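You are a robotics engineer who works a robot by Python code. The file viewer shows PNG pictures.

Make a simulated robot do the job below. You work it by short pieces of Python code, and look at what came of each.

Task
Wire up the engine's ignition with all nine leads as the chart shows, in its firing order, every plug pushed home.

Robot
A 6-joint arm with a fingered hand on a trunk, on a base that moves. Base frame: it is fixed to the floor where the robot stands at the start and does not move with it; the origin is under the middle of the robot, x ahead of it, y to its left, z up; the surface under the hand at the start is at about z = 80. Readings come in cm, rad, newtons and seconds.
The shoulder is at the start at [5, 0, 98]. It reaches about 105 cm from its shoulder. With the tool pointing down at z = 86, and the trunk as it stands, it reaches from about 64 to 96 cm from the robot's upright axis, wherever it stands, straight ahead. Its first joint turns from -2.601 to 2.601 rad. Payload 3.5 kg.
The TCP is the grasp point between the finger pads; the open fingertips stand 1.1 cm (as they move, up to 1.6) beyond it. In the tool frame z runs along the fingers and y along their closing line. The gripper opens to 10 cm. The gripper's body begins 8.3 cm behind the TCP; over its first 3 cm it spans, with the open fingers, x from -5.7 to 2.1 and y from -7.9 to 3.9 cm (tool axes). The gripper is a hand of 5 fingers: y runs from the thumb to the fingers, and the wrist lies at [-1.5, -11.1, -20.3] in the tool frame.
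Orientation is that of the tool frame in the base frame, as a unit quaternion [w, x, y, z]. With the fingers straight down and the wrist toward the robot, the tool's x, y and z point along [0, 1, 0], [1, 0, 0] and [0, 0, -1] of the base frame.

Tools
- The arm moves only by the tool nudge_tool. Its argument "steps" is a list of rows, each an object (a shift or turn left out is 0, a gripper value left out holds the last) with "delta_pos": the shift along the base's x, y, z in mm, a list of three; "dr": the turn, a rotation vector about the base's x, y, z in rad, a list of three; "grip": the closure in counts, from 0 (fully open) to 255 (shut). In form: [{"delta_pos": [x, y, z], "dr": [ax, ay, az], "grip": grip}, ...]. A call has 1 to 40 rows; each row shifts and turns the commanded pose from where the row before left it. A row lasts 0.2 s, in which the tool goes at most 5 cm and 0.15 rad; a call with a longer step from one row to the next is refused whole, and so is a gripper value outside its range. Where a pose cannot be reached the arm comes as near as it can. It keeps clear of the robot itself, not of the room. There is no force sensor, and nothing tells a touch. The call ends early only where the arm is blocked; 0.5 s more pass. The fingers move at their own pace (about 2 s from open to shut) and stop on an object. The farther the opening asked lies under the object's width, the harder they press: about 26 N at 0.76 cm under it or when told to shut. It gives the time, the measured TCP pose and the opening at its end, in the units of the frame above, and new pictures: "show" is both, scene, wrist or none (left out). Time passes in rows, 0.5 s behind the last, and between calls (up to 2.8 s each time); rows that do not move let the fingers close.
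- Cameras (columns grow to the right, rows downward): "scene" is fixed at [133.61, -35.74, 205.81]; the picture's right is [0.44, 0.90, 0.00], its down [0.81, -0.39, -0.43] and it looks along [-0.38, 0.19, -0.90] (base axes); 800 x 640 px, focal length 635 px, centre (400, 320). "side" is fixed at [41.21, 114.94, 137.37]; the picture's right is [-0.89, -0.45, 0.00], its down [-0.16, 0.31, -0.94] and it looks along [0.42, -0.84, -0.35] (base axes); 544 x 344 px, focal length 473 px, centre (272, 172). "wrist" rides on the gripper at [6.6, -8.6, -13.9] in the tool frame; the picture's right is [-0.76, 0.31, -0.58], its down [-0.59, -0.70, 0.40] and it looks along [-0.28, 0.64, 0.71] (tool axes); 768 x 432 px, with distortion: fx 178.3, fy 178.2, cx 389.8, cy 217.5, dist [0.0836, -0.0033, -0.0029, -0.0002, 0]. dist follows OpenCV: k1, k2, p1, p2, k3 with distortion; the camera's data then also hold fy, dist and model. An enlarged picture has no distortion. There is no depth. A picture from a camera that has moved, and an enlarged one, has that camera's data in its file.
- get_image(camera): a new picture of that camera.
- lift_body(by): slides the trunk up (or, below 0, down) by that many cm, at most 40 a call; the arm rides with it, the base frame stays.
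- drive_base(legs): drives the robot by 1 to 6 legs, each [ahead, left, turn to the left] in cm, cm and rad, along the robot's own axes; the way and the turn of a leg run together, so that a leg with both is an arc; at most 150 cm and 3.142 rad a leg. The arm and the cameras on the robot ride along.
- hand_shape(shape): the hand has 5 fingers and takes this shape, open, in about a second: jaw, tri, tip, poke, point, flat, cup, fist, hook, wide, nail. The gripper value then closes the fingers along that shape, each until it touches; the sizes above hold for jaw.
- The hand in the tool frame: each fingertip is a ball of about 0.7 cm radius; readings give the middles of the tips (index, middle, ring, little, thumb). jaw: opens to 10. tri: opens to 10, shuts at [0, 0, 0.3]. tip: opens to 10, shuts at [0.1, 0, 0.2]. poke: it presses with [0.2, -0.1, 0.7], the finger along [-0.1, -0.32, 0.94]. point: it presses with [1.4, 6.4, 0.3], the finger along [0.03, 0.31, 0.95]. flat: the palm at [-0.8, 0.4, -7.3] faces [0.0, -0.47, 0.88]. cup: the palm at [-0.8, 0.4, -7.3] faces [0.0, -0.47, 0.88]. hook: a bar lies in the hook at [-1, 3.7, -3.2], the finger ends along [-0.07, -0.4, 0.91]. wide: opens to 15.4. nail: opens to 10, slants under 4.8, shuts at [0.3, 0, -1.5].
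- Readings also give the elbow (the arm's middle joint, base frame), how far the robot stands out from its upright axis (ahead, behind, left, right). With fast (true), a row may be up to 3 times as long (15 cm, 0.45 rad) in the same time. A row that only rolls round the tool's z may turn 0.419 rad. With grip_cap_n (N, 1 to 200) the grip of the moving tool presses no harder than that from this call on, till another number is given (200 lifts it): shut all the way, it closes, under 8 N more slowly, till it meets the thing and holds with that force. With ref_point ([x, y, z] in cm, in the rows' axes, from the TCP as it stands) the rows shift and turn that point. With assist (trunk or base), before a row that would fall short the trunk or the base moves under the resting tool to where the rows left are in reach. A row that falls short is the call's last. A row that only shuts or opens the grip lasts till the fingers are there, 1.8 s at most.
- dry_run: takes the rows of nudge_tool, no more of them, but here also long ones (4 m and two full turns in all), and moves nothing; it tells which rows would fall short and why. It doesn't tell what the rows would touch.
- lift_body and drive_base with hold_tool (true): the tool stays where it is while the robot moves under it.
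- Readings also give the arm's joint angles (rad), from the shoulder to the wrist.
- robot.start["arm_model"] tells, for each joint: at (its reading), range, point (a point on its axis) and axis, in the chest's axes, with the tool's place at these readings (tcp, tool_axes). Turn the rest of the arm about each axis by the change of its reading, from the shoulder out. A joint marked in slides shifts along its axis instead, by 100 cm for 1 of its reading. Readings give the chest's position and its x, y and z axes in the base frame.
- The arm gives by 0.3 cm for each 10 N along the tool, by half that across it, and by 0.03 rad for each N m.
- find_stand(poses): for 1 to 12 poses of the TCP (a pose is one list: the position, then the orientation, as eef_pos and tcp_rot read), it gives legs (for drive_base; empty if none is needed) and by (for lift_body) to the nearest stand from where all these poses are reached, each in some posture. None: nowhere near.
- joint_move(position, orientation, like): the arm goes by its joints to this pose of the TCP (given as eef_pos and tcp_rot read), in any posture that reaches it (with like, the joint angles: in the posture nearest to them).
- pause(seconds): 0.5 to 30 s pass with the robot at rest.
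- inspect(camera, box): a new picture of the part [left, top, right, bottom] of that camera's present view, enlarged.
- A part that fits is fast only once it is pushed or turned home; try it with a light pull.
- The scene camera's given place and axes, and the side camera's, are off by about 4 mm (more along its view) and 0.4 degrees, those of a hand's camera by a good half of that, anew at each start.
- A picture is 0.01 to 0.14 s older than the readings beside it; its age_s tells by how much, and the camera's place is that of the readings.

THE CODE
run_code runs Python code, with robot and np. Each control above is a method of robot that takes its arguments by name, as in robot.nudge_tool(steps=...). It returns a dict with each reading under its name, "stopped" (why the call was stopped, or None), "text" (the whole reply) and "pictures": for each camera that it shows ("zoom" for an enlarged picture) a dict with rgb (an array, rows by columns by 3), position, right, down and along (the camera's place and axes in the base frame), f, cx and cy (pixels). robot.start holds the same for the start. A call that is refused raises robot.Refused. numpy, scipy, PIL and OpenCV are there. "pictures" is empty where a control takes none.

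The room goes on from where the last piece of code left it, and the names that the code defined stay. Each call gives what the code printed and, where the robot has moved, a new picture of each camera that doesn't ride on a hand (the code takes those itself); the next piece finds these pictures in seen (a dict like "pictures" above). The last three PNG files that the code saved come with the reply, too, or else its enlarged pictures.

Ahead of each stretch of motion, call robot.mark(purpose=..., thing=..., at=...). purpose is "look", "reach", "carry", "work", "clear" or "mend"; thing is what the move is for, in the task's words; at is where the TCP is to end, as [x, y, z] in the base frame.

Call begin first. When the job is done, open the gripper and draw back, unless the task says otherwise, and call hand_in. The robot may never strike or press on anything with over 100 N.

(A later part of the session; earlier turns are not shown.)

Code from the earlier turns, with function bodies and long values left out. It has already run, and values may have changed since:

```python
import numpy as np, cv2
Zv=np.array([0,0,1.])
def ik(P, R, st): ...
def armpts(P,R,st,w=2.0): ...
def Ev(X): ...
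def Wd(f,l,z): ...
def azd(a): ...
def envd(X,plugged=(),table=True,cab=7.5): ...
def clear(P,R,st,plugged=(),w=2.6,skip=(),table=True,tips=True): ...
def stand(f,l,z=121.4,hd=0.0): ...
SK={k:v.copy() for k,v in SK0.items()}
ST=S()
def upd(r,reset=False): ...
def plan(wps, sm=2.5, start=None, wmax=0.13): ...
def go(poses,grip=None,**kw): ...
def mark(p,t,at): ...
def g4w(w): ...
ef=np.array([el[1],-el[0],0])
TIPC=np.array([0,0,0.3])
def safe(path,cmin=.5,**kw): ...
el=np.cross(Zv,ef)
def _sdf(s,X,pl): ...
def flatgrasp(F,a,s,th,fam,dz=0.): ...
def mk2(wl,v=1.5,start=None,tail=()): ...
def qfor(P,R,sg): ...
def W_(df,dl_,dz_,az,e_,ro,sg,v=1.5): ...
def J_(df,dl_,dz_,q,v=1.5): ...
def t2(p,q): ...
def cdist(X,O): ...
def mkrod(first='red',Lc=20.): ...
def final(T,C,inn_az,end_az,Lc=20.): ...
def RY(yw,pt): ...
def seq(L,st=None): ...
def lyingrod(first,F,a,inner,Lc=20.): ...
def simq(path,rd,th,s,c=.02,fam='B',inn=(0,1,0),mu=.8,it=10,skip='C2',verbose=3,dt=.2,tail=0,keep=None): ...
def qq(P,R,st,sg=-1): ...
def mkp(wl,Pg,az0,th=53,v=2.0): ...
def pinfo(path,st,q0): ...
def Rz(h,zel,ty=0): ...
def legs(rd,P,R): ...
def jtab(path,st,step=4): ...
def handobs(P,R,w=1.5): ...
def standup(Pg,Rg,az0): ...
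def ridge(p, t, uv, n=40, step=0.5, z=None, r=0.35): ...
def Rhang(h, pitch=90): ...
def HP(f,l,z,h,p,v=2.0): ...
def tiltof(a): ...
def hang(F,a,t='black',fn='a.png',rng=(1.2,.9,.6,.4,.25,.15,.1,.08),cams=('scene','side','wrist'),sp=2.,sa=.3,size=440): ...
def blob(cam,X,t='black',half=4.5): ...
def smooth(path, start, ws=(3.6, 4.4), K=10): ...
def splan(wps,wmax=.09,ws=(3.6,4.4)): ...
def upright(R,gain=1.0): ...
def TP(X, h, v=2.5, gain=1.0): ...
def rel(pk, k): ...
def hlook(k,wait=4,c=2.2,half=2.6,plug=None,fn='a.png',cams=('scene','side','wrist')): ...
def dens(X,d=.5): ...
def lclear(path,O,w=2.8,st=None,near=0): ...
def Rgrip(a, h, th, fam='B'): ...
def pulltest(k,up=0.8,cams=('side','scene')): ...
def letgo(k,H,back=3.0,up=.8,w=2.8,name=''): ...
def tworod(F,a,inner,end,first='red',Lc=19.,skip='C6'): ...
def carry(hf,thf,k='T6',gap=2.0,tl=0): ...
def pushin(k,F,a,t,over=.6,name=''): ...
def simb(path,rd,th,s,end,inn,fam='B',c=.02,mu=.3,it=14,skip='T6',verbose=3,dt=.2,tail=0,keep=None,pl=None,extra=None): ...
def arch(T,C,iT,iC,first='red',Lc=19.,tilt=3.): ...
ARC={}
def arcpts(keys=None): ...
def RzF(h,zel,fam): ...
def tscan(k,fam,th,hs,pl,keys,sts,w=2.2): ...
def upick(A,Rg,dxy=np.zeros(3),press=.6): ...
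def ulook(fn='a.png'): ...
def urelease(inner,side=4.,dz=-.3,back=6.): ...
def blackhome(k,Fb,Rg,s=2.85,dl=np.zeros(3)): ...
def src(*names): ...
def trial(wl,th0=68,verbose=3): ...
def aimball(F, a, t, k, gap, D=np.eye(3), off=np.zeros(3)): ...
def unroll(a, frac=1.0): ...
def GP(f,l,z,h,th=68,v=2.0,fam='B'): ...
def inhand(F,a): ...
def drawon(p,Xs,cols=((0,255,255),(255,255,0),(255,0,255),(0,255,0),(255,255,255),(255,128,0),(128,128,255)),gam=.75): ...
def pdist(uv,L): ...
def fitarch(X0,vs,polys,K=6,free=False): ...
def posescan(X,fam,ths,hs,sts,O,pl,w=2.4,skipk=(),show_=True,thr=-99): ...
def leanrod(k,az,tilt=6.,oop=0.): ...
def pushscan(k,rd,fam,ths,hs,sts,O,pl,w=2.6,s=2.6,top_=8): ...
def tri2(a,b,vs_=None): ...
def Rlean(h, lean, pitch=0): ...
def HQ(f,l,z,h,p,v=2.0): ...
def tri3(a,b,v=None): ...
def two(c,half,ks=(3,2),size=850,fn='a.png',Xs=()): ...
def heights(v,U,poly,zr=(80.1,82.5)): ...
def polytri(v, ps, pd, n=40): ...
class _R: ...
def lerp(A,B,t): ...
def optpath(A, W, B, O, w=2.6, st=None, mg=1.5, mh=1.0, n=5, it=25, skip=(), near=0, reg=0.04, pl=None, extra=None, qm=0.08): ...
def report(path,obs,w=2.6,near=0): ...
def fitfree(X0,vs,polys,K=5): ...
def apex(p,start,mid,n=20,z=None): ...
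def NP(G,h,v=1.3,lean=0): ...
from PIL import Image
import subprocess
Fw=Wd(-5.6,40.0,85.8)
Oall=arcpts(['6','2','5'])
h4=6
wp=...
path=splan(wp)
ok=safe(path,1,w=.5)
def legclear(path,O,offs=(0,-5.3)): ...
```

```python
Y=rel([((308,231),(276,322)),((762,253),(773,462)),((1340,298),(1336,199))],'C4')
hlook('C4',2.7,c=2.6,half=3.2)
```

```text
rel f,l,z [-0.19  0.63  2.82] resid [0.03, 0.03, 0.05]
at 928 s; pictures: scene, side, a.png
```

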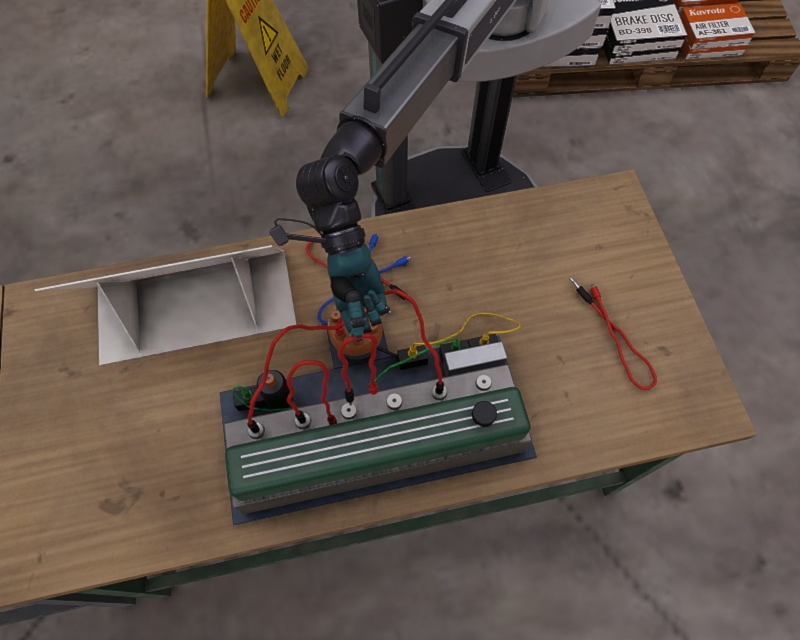

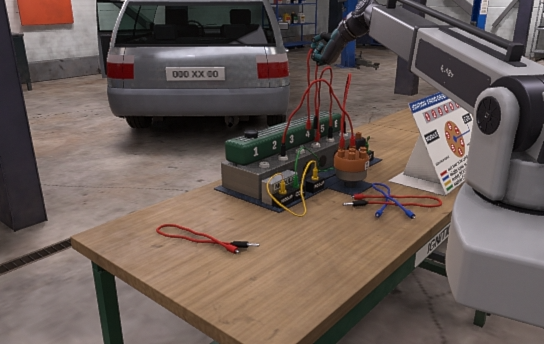

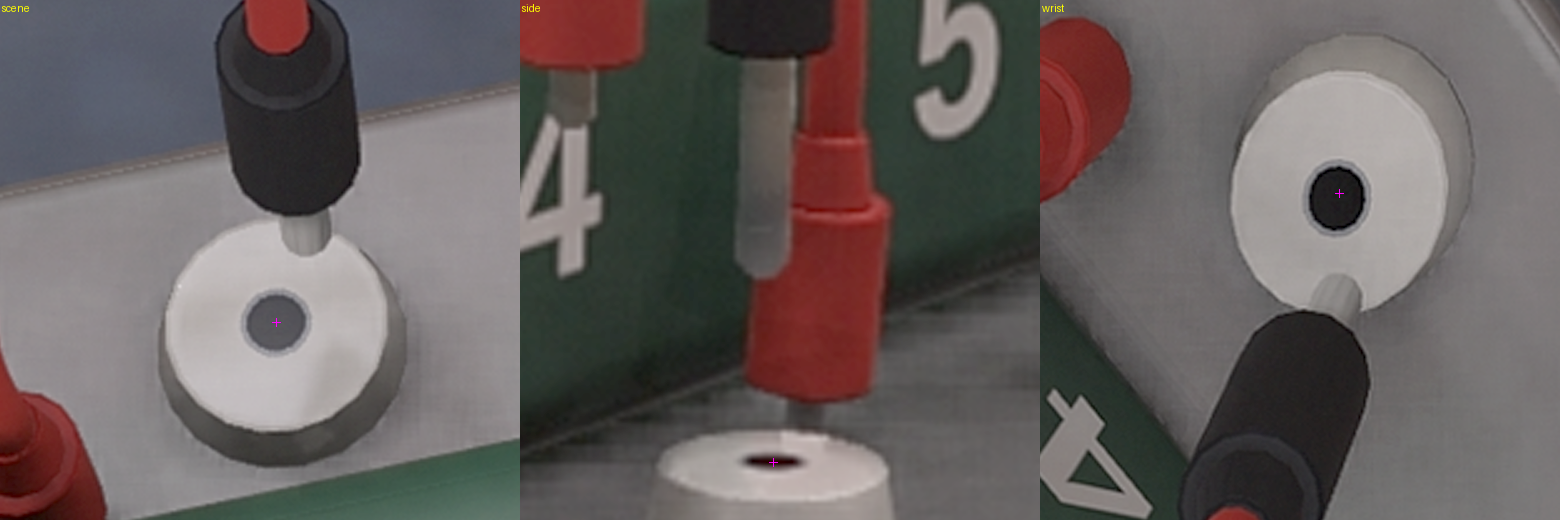

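```python
d=-(ef*-0.17+el*0.6)+Zv*(0.68-2.82)
go(splan([(ST.Pc+d,None,.6)])); hlook('C4',3,c=1.5,half=2.2)
```

```text
t 930.2 P [ 99.55 -25.81 119.51] E [  0.769  -0.193 119.51 ] err [0.094 0.329 0.045] rerr [ 0.003 -0.001 -0.004] w 0.1 stopped None
   q [ 0.897  1.702  0.     0.246  0.703 -1.073  2.211] stand [-79.925  43.741 121.01 ] -0.029 idx [ 0.46  0.8  -1.44] thb [ 0.29 -0.91 -1.61]
at 933 s; pictures: scene, side, a.png
```

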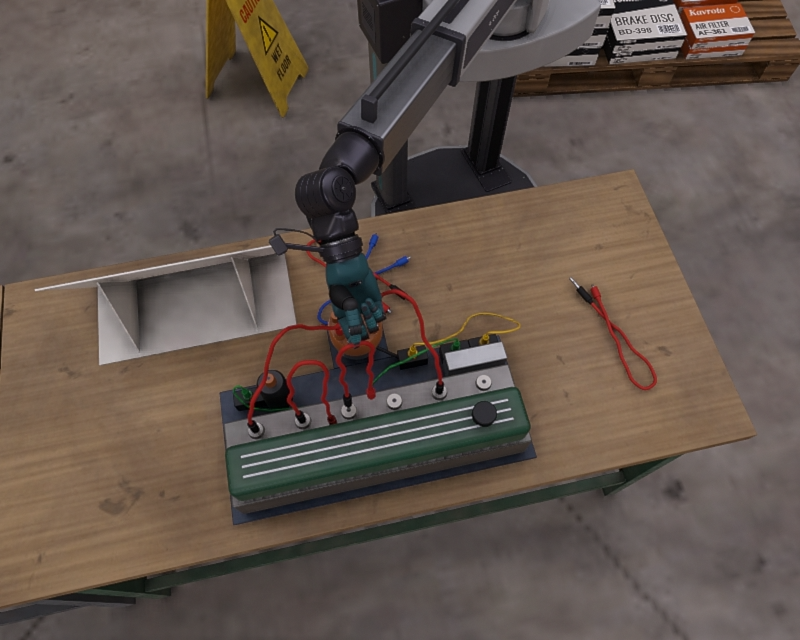

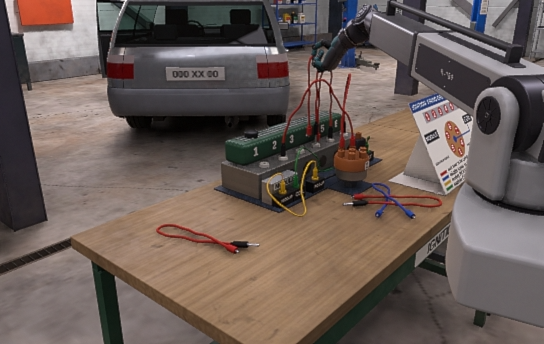

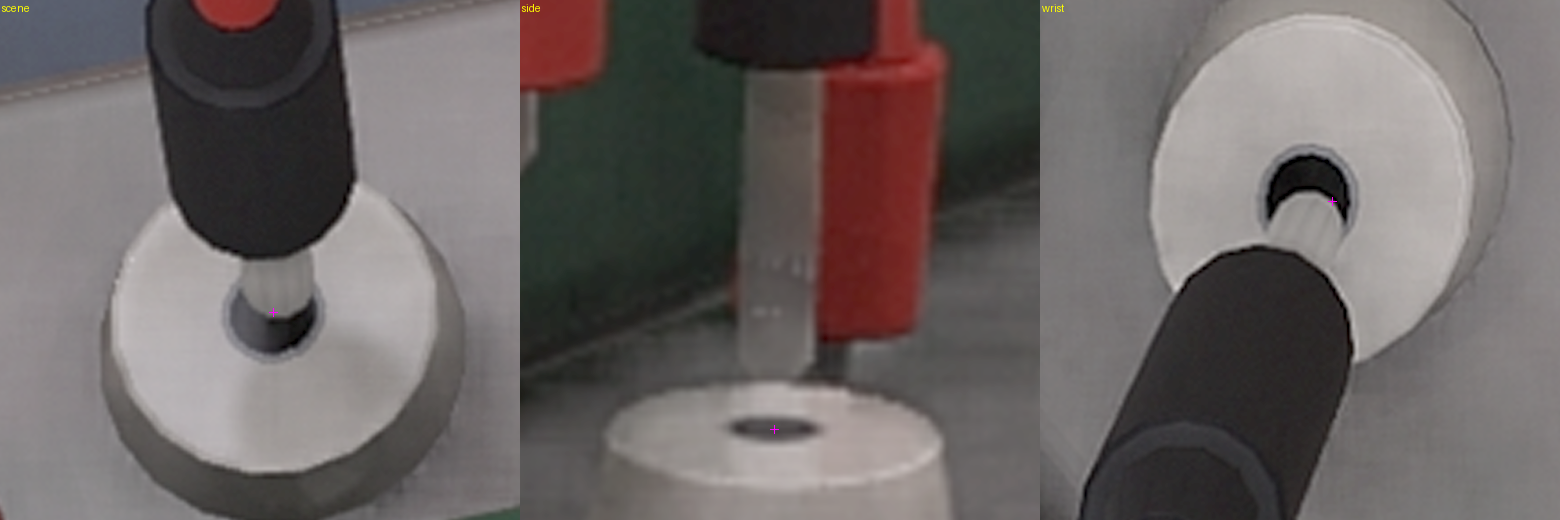

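```python
Y=rel([((279,283),(273,313)),((777,350),(774,428)),((1311,228),(1307,196))],'C4')
d=SK['C4']-Y; d[2]=0; print(d)
if np.linalg.norm(d)<.2:
    mark('work','black plug into cylinder 4',ST.Pc+d-Zv*1.75)
    go(plan([(ST.Pc+d*.8-Zv*.3,None,.3),(ST.Pc+d*.8-Zv*1.8,None,.5)],sm=1.5)); hlook('C4',1,c=2.5,half=3.4)
```

```text
rel f,l,z [-0.07  0.12  0.7 ] resid [0.04, 0.02, 0.04]
[ 0.039 -0.129  0.   ]
t 934.7 P [ 99.35 -26.14 117.71] E [  0.652  -0.561 117.71 ] err [-0.137  0.102  0.045] rerr [ 0.002 -0.002 -0.005] w 0.1 stopped None
   q [ 0.899  1.677  0.     0.244  0.714 -1.056  2.19 ] stand [-79.925  43.741 121.01 ] -0.029 idx [ 0.46  0.8  -1.44] thb [ 0.29 -0.91 -1.61]
at 936 s; pictures: scene, side, a.png
```

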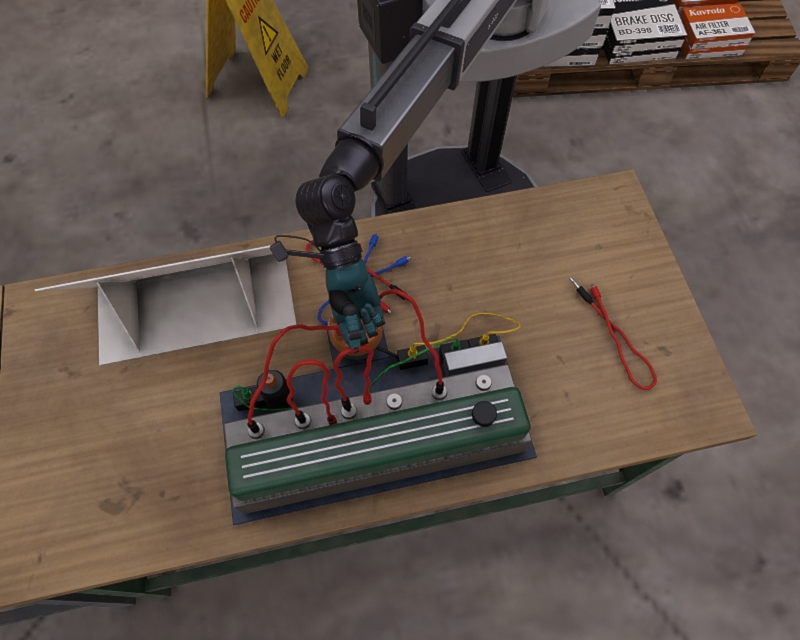

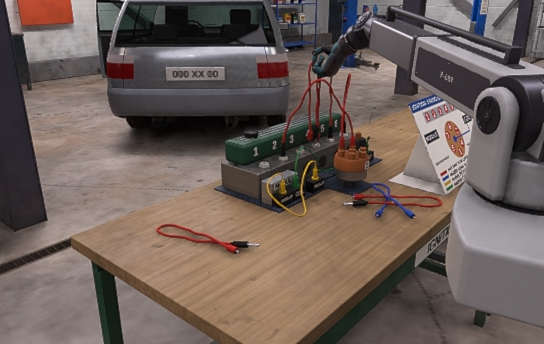

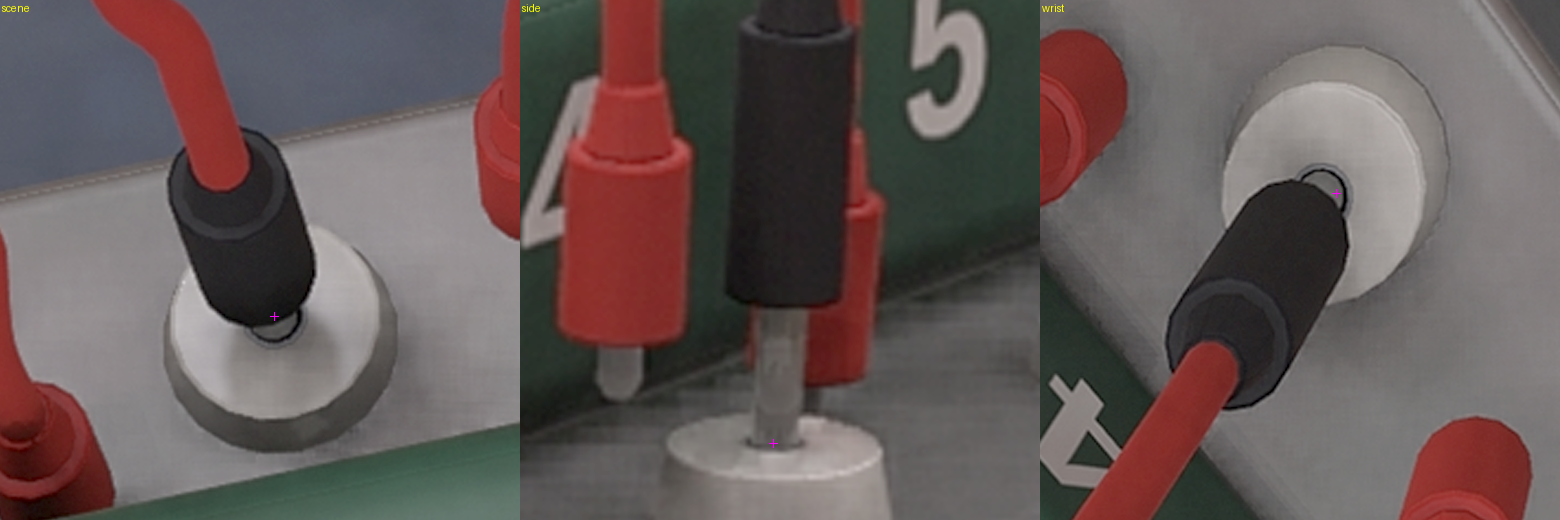

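```python
src('mkrod','leanrod','tworod','arch','fitfree')
print(subprocess.run("grep -n -A32 '^class Rod' lib*.py | cut -d- -f3- | head -60",shell=True,capture_output=True,text=True).stdout)
```

```text
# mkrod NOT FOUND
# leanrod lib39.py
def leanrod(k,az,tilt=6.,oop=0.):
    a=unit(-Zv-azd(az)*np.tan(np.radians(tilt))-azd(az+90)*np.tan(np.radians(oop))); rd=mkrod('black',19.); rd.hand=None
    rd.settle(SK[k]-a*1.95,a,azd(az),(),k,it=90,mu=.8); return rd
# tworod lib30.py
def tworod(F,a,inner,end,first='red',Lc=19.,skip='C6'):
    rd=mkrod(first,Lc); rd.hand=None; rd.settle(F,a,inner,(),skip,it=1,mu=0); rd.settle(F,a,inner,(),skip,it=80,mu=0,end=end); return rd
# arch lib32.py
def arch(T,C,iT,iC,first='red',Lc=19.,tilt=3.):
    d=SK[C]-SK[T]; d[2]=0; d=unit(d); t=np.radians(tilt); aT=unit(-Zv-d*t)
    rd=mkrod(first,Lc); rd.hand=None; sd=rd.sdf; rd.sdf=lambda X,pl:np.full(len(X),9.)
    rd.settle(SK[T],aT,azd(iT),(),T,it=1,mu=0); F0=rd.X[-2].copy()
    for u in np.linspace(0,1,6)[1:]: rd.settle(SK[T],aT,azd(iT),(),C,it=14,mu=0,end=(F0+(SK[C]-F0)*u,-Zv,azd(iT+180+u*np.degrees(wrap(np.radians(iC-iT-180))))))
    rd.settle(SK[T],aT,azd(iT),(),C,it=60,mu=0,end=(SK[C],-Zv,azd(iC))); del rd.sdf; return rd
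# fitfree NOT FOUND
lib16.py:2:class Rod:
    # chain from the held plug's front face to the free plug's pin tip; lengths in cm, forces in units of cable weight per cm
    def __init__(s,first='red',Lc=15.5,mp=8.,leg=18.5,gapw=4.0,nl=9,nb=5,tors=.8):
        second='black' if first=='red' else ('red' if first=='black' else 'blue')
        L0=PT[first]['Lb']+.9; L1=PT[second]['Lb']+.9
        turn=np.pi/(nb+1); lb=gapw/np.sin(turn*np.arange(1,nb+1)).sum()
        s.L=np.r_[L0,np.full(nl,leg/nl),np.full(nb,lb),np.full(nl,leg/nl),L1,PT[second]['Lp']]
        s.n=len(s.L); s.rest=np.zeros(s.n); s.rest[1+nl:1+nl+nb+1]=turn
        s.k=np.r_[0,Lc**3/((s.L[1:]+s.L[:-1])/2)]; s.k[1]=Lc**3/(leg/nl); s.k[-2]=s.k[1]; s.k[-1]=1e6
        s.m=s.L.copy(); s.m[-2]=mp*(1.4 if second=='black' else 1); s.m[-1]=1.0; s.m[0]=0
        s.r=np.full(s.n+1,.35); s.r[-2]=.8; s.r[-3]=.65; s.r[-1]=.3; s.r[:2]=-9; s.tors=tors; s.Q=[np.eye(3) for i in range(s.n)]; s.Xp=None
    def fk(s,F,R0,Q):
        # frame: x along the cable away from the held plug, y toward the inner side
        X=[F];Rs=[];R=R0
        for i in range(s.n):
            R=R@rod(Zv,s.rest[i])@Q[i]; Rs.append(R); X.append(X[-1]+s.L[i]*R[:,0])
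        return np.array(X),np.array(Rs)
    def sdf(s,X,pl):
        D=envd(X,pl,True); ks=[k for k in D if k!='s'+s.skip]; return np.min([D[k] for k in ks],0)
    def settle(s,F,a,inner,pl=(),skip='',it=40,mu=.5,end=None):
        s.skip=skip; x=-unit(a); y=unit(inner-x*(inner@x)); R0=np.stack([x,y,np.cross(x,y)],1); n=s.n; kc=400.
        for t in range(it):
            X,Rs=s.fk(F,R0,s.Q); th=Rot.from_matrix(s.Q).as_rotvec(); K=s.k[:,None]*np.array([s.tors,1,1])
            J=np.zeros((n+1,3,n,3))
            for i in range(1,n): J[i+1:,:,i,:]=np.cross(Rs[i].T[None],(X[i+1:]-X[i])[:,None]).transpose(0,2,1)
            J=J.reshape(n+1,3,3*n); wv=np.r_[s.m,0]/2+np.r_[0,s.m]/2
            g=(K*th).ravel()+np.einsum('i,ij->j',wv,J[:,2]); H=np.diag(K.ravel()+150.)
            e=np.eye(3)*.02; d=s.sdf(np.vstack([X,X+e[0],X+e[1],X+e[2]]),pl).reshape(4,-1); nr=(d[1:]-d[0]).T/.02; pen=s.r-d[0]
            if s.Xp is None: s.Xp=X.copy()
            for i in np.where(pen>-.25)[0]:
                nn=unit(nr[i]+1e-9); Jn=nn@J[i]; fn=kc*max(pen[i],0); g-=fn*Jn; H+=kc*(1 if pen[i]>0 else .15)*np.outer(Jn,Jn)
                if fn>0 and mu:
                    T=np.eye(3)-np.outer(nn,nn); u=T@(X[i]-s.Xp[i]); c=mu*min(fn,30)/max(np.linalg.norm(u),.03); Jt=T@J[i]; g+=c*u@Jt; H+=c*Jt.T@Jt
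at 936 s; pictures: none, as the robot has not moved
```

```python
z=ST.Rc[:,2]; P1=ST.Pc+azd(82)*3.0-Zv*.35; P2=P1-z*3.6+Zv*.0
print(lclear([(P1,ST.Rc),(P2,ST.Rc)],Oall,3.0))
mark('clear','bend of the red lead',P2)
p1=splan([(P1,None,.9)],ws=(3.6,)); path=p1+[(P1,ST.Rc)]*2+plan([(P2,None,1.2)],start=(P1,ST.Rc),sm=2)
if safe(path,.5,w=3,table=True) and lclear(path,Oall,3.0)[0]>.5:
    go(path,grip={len(p1)-1:g4w(3.0)}); upd(robot.pause(seconds=3))
    vs=two(Wd(0,-3,103),17,ks=(3,3))
```

```text
(0.9, 'plm', 1, [-11.0, 5.8, 113.0])
rows 15 clear (13.3, 'pT6', 'idx', 14) qmargin (np.float64(0.437), 0, array([ 0.9 ,  1.68,  0.  ,  0.24,  0.72, -1.06,  2.19])) jump 0.01 qend [ 0.9   1.68  0.    0.2   0.72 -1.06  2.19]
   self 6.89
t 940.3 P [ 97.11 -22.87 117.34] E [ -2.291   2.094 117.34 ] err [0.09  0.11  0.025] rerr [ 0.001 -0.001  0.002] w 2.98 stopped None
   q [ 0.897  1.679  0.     0.204  0.712 -1.056  2.194] stand [-79.937  43.748 121.01 ] -0.029 idx [ 0.19  2.27 -1.36] thb [ 0.25 -2.33 -1.47]
at 943 s; pictures: scene, side, a.png
```

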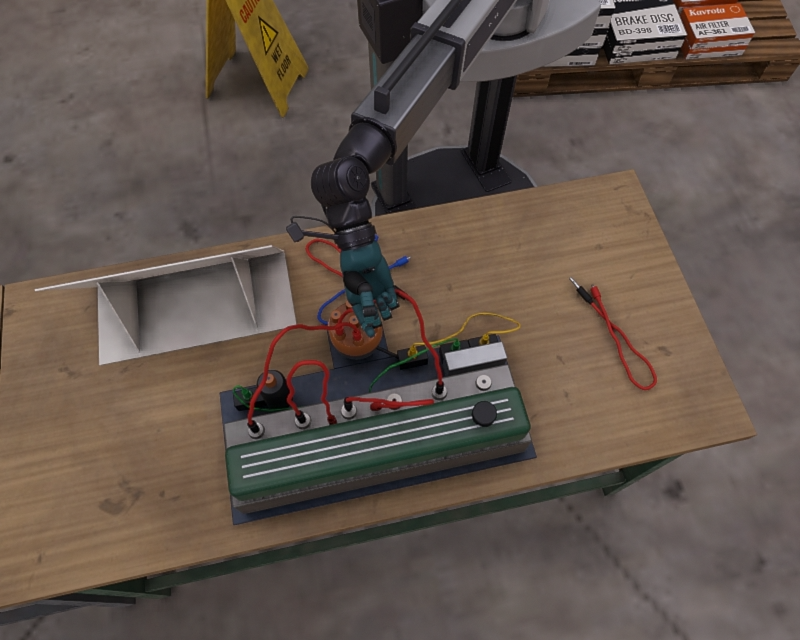

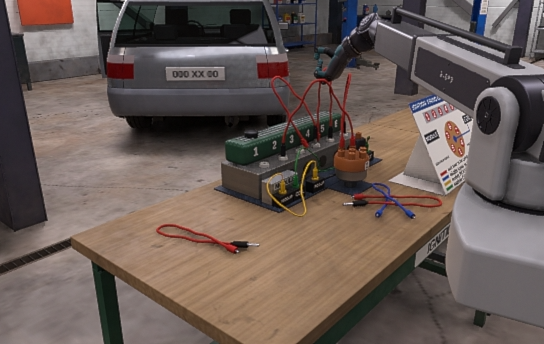

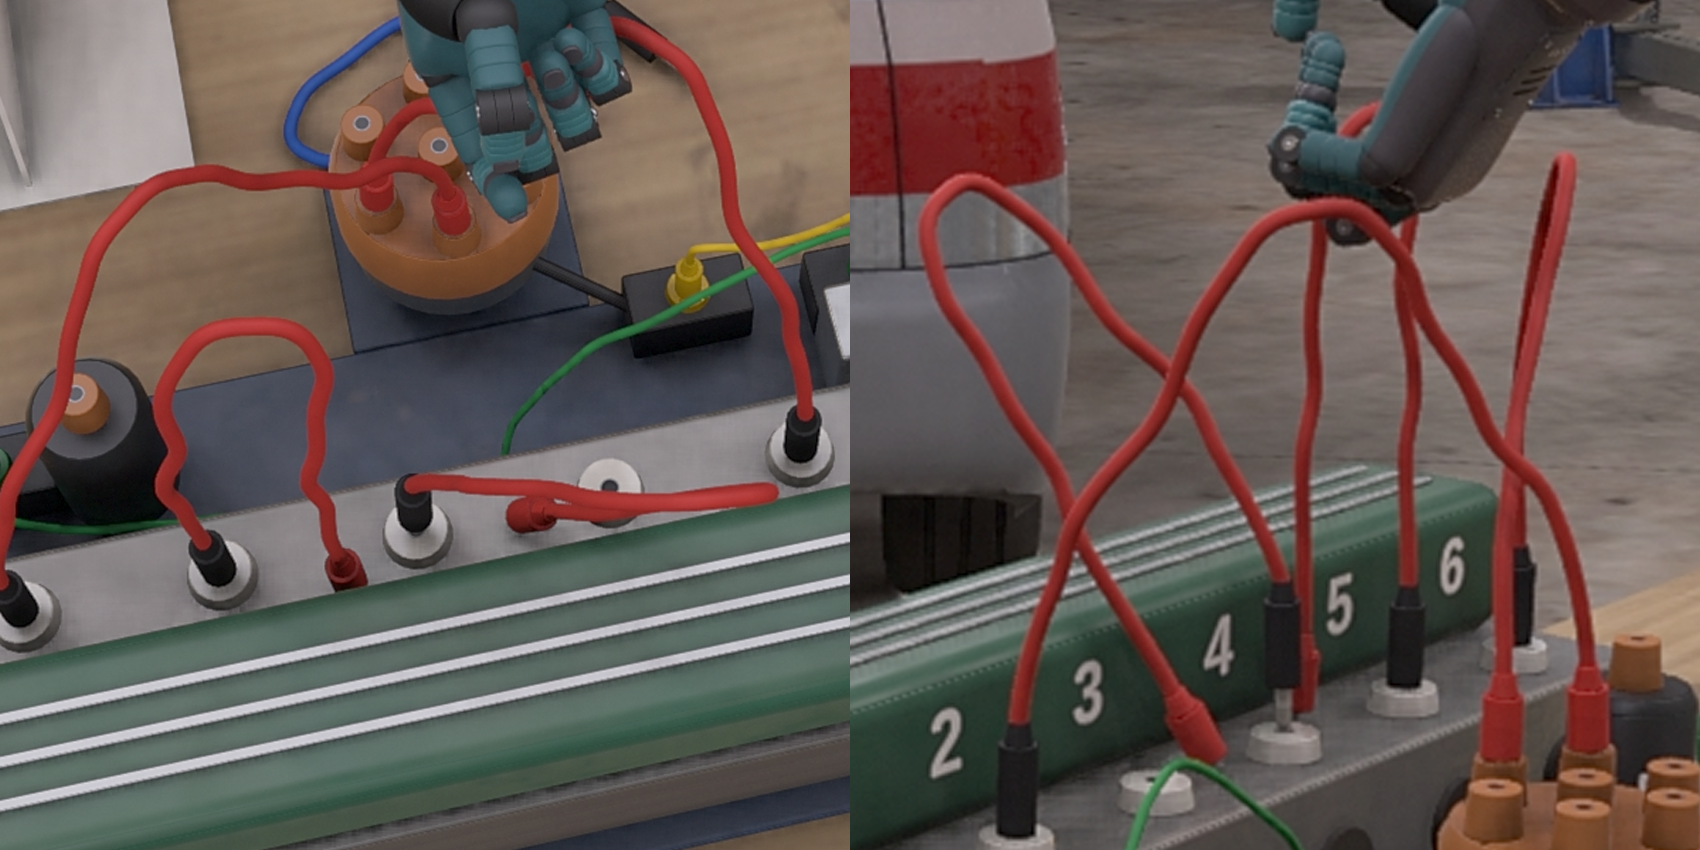

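```python
src('polytri','drawon','heights')
upd(robot.pause(seconds=2))
vs=two(Wd(3,4,101),14,ks=(4,4),size=950)
```

```text
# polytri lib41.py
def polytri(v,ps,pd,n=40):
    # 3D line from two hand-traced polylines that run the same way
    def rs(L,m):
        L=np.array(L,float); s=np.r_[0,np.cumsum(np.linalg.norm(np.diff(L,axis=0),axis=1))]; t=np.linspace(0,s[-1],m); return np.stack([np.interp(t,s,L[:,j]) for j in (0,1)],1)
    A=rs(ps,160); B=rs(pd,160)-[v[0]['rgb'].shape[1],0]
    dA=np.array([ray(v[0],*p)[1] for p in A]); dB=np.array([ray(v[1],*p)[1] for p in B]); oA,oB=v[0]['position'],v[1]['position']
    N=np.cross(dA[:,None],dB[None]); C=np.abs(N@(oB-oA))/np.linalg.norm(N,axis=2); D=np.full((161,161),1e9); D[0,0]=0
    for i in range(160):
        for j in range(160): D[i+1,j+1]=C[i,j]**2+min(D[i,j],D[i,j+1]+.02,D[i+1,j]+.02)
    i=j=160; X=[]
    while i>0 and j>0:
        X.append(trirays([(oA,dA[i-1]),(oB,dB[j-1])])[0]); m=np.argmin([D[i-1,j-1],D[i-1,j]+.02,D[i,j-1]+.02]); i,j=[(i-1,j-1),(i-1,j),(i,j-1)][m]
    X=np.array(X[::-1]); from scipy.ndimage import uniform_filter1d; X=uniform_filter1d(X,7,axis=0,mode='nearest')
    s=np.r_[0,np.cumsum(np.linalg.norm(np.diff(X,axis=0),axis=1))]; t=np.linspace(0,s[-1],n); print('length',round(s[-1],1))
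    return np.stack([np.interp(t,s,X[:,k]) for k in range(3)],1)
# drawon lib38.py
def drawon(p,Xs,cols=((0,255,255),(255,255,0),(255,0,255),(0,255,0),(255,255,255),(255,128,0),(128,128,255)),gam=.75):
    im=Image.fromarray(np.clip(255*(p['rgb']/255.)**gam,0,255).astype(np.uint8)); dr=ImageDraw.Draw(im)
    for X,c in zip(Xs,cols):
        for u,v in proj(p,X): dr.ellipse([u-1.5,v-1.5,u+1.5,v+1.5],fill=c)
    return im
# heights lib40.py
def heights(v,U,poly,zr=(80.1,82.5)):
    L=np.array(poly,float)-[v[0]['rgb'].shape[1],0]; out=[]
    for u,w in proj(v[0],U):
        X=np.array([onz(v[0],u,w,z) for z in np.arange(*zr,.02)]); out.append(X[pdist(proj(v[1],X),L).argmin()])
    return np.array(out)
at 945 s; pictures: scene, side, a.png
```

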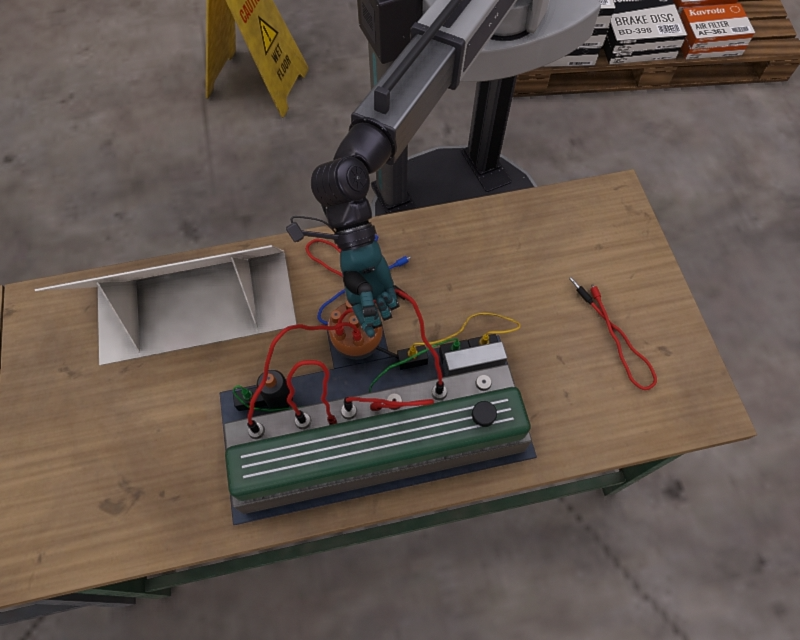

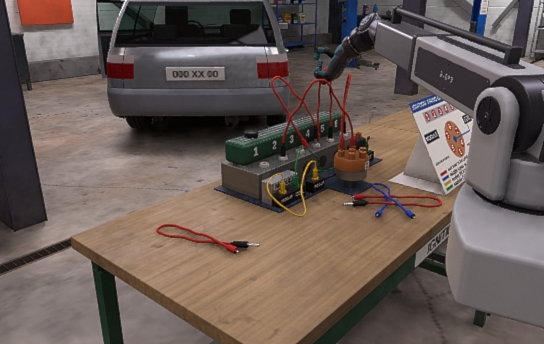

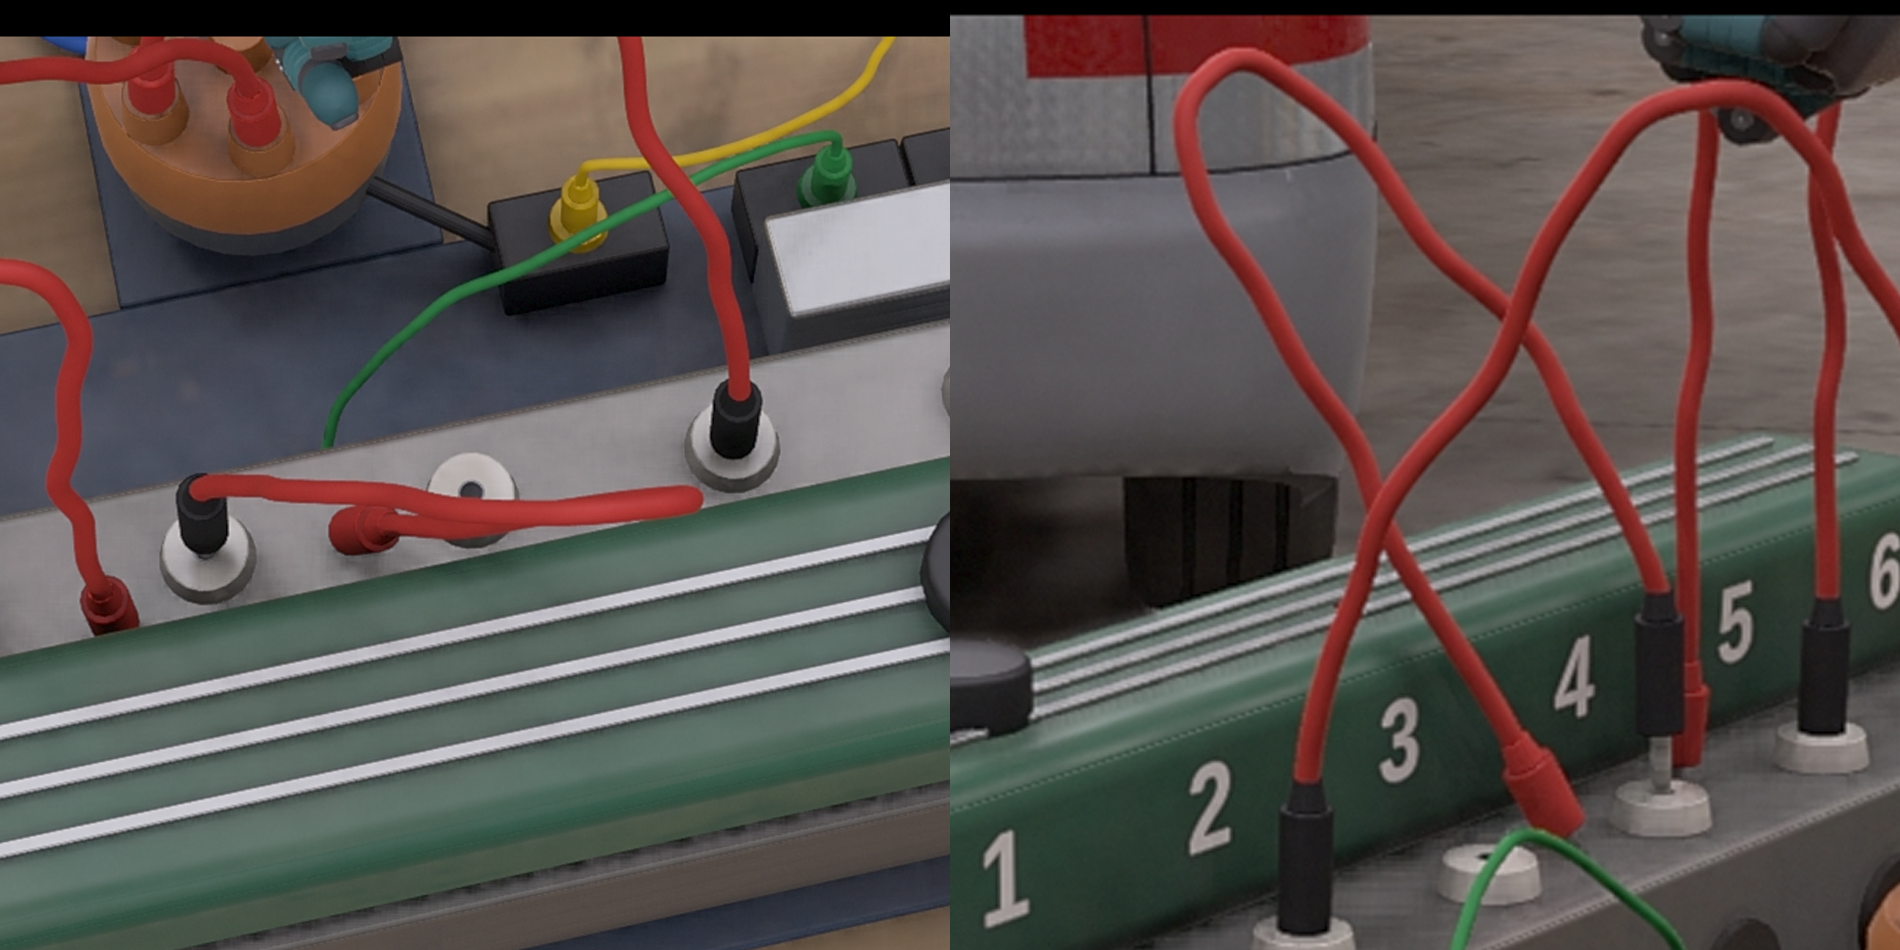

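```python
ps=[(205,488),(260,488),(330,494),(400,500),(450,508),(520,513),(580,509),(640,501),(690,497),(660,500),(600,508),(540,514),(480,525),(430,524),(390,522),(355,532)]
pd=[(1657,592),(1630,535),(1590,455),(1555,375),(1510,305),(1440,250),(1380,170),(1320,105),(1255,60),(1210,72),(1187,120),(1200,190),(1250,280),(1310,380),(1360,460),(1400,555),(1460,650),(1512,738),(1560,820)]
X4=polytri(vs,ps,pd,30); print(Ev(X4).round(1).tolist())
for a_,b_ in (((205,488),(1657,592)),((390,522),(1512,738)),((352,535),(1560,820))): print(Ev(tri3(a_,b_)))
```

```text
length 48.6
[[0.2, -3.9, 96.6], [0.8, -3.4, 98.1], [1.4, -2.9, 99.6], [2.0, -2.5, 101.1], [2.6, -2.1, 102.6], [3.3, -1.5, 104.0], [3.9, -0.8, 105.3], [4.6, 0.3, 106.4], [5.3, 1.2, 107.6], [6.0, 2.0, 108.9], [6.8, 2.8, 110.2], [7.4, 3.8, 111.4], [8.0, 5.0, 112.3], [8.3, 6.5, 112.7], [8.3, 8.0, 112.2], [7.9, 8.8, 110.7], [7.4, 8.7, 109.2], [6.9, 8.1, 107.7], [6.4, 7.4, 106.2], [5.9, 6.7, 104.8], [5.4, 6.0, 103.4], [4.9, 5.3, 101.9], [4.4, 4.7, 100.4], [3.9, 4.3, 98.9], [3.3, 3.7, 97.4], [2.7, 3.0, 96.0], [2.1, 2.4, 94.6], [1.5, 1.8, 93.2], [1.0, 1.2, 91.7], [0.6, 0.5, 90.2]]
[[ 0.128 -3.931 96.343]]
[[ 1.333  1.564 92.72 ]]
[[ 0.54   0.289 89.966]]
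at 945 s; pictures: none, as the robot has not moved
```

```python
from types import SimpleNamespace as NS
ARC['4']=np.vstack([SK['C4']+Zv*1.95,SK['C4']+Zv*5,X4[:-2],Wd(1.3,1.56,92.7),Wd(.54,.29,89.97),Wd(.35,0,89.1)])
rd4=NS(X=ARC['4'])
O=arcpts(['6','2','5'])
sts=[stand(-80,l,121.2,-.029) for l in (-10,0,10,20,30,44)]
pushscan('C4',rd4,'B',(45,52,60,68,72,76,80),(-10,0,10,20,30,40,50,60),sts,O,ST.plugged,top_=14)
print()
pushscan('C4',rd4,'A',(45,60,68,76),(-40,-30,-20,-10,0,10,20),sts,O,ST.plugged,top_=6)
```

```text
5.5 B 45 -10 [-80.0, 10.0] (1.9, 'pT6', 'plm') (0.1, 'boom', 0, [-11.5, 4.3, 110.4]) own (1.4, 'thb') red 1.2
4.7 B 52 -10 [-80.0, 20.0] (2.4, 'cover', 'thb') (-0.7, 'boom', 0, [-9.9, 7.8, 113.9]) own (1.5, 'thb') red 1.2
4.4 B 72 30 [-80.0, -0.0] (1.0, 'cover', 'idx') (-1.0, 'wrs', 1, [-11.7, 3.8, 109.6]) own (1.6, 'thb') red 3.1
4.3 B 45 40 [-80.0, -10.0] (1.0, 'chart', 'boom') (-1.1, 'fln', 0, [-10.6, -4.7, 104.3]) own (2.0, 'thb') red 4.3
4.3 B 68 30 [-80.0, -0.0] (1.2, 'cover', 'idx') (-1.1, 'fln', 1, [-10.6, -4.7, 104.3]) own (1.7, 'thb') red 3.2
4.1 B 76 30 [-80.0, -10.0] (0.8, 'cover', 'idx') (-1.3, 'wrs', 1, [-11.5, 4.3, 110.4]) own (1.5, 'thb') red 3.0
3.8 B 45 50 [-80.0, 10.0] (0.5, 'cover', 'idx') (-0.7, 'idx', 1, [1.7, -7.7, 94.6]) own (2.1, 'thb') red 4.8
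3.7 B 80 20 [-80.0, -10.0] (1.2, 'cover', 'idx') (-1.7, 'boom', 1, [-11.2, 5.3, 112.2]) own (1.3, 'thb') red 2.3
3.6 B 45 0 [-80.0, -10.0] (1.8, 'pT6', 'plm') (-1.8, 'fln', 0, [-12.8, 1.3, 106.1]) own (1.5, 'thb') red 1.8
3.4 B 45 30 [-80.0, -10.0] (2.1, 'cover', 'idx') (-2.0, 'fln', 1, [-11.5, -2.9, 102.0]) own (1.9, 'thb') red 3.8
3.4 B 60 -10 [-80.0, -10.0] (2.2, 'cover', 'thb') (-2.0, 'wrs', 0, [-8.6, 9.2, 113.5]) own (1.3, 'thb') red 1.2
3.4 B 80 30 [-80.0, -10.0] (0.6, 'cover', 'idx') (-1.4, 'wrs', 1, [-11.2, 5.1, 111.7]) own (1.4, 'thb') red 2.9
3.0 B 52 0 [-80.0, -10.0] (3.1, 'cover', 'idx') (-2.4, 'fln', 0, [-12.2, 2.7, 108.0]) own (1.6, 'thb') red 1.8
3.0 B 52 40 [-80.0, -10.0] (1.2, 'cover', 'idx') (-2.4, 'fln', 0, [-10.3, -5.3, 105.0]) own (1.8, 'thb') red 4.2

5.0 A 45 0 [-80.0, 30.0] (1.2, 'chart', 'boom') (-0.2, 'fln', 0, [-9.1, -7.6, 108.0]) own (0.9, 'rng') red 3.0
4.2 A 45 10 [-80.0, -10.0] (0.2, 'chart', 'boom') (0.6, 'fln', 0, [-4.6, -15.3, 108.7]) own (1.0, 'rng') red 3.5
3.3 A 45 -10 [-80.0, 20.0] (0.8, 'chart', 'boom') (-1.5, 'fln', 0, [-9.3, -7.0, 107.2]) own (0.7, 'rng') red 2.4
3.2 A 45 20 [-80.0, -10.0] (0.5, 'chart', 'boom') (-1.3, 'fln', 0, [-4.3, -15.6, 107.8]) own (1.1, 'rng') red 4.0
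1.7 A 45 -20 [-80.0, 10.0] (1.0, 'chart', 'boom') (-2.5, 'fln', 0, [-9.8, -6.2, 106.1]) own (0.4, 'rng') red 1.9
1.2 A 60 0 [-80.0, -10.0] (2.2, 'cover', 'rng') (-1.4, 'fln', 0, [-5.2, -14.5, 111.0]) own (-0.4, 'lit') red 2.9
at 945 s; pictures: none, as the robot has not moved
```

```python
code='''
def ortho(items,O,fn='a.png',w=2.6,box=((-45,14),(-30,30),(84,134)),sc=9,extra=None):
    # items: (P,R,st); three views each
    from PIL import ImageDraw
    rowsI=[]
    for P,R,st in items:
        X,r,n=armpts(P,R,st,w); E=Ev(X); Q=Ev(O); S=Ev(np.array(list(SK.values()))); ims=[]
        for (i,si),(j,sj),k,sk in (((1,-1),(0,-1),2,1),((0,1),(2,-1),1,-1),((1,-1),(2,-1),0,-1)):
            W=int((box[i][1]-box[i][0])*sc); H=int((box[j][1]-box[j][0])*sc); im=Image.new('RGB',(W,H),(250,250,250)); dr=ImageDraw.Draw(im,'RGBA')
            px=lambda v:(((v[i]-box[i][0]) if si>0 else (box[i][1]-v[i]))*sc,((v[j]-box[j][0]) if sj>0 else (box[j][1]-v[j]))*sc)
            L=[(e[k]*sk,e,rr,(90,90,90,50) if m=='boom' else ((0,150,150,120) if m in('idx','thb') else ((0,0,255,120) if m=='cam' else (60,60,120,70)))) for e,rr,m in zip(E,r,n)]+[(q[k]*sk,q,.35,(220,0,0,255)) for q in Q]+[(q[k]*sk,q,.8,(255,140,0,255)) for q in S]
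            if extra is not None: L+=[(q[k]*sk,q,.35,(0,0,255,255)) for q in Ev(extra)]
            for _,e,rr,c in sorted(L,key=lambda t:t[0]):
                u,v=px(e); dr.ellipse([u-rr*sc,v-rr*sc,u+rr*sc,v+rr*sc],fill=c)
            ims.append(im)
        H=max(m.size[1] for m in ims); row=Image.new('RGB',(sum(m.size[0]+6 for m in ims),H)); x=0
        for m in ims: row.paste(m,(x,0)); x+=m.size[0]+6
        rowsI.append(row)
    out=Image.new('RGB',(rowsI[0].size[0],sum(m.size[1]+6 for m in rowsI))); y=0
    for m in rowsI: out.paste(m,(0,y)); y+=m.size[1]+6
    out.save(fn)
def legclear(path,O,offs=(0,-5.3)):
    best=(99,)
    for i,(P,R) in enumerate(path):
        for o in offs:
            T=P+R@(ST.Ft+[o,0,0])-Zv*(3 if o==0 else 1); X=T+np.outer(np.arange(0,26,.5),Zv)
            D=np.linalg.norm(X[:,None]-O[None],axis=2); a_,b_=np.unravel_index(D.argmin(),D.shape)
            if D[a_,b_]<best[0]: best=(round(float(D[a_,b_]),1),o,i,Ev(O[b_])[0].round(1).tolist())
    e=min((float(d.min().round(1)),k,i) for i,(P,R) in enumerate(path) for o in offs for k,d in envd((P+R@(ST.Ft+[o,0,0]))[None]+np.outer([-3 if o==0 else -1,0,2],Zv),ST.plugged).items() if k in('cover','oil','block','module'))
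    return best,e
'''
open('lib44.py','w').write(code); exec(code)
Oa=np.vstack([dens(ARC[k]) for k in ('6','2','5','4')])
its=[]
for th,h,l in ((45,-10,10),(72,30,0)):
    R=RzF(h,th,'B'); its.append((SK['C4']+Zv*3.5-R@TIPC,R,stand(-80,l,121.2,-.029)))
ortho(its,Oa)
```

```text
at 945 s; pictures: a.png
```

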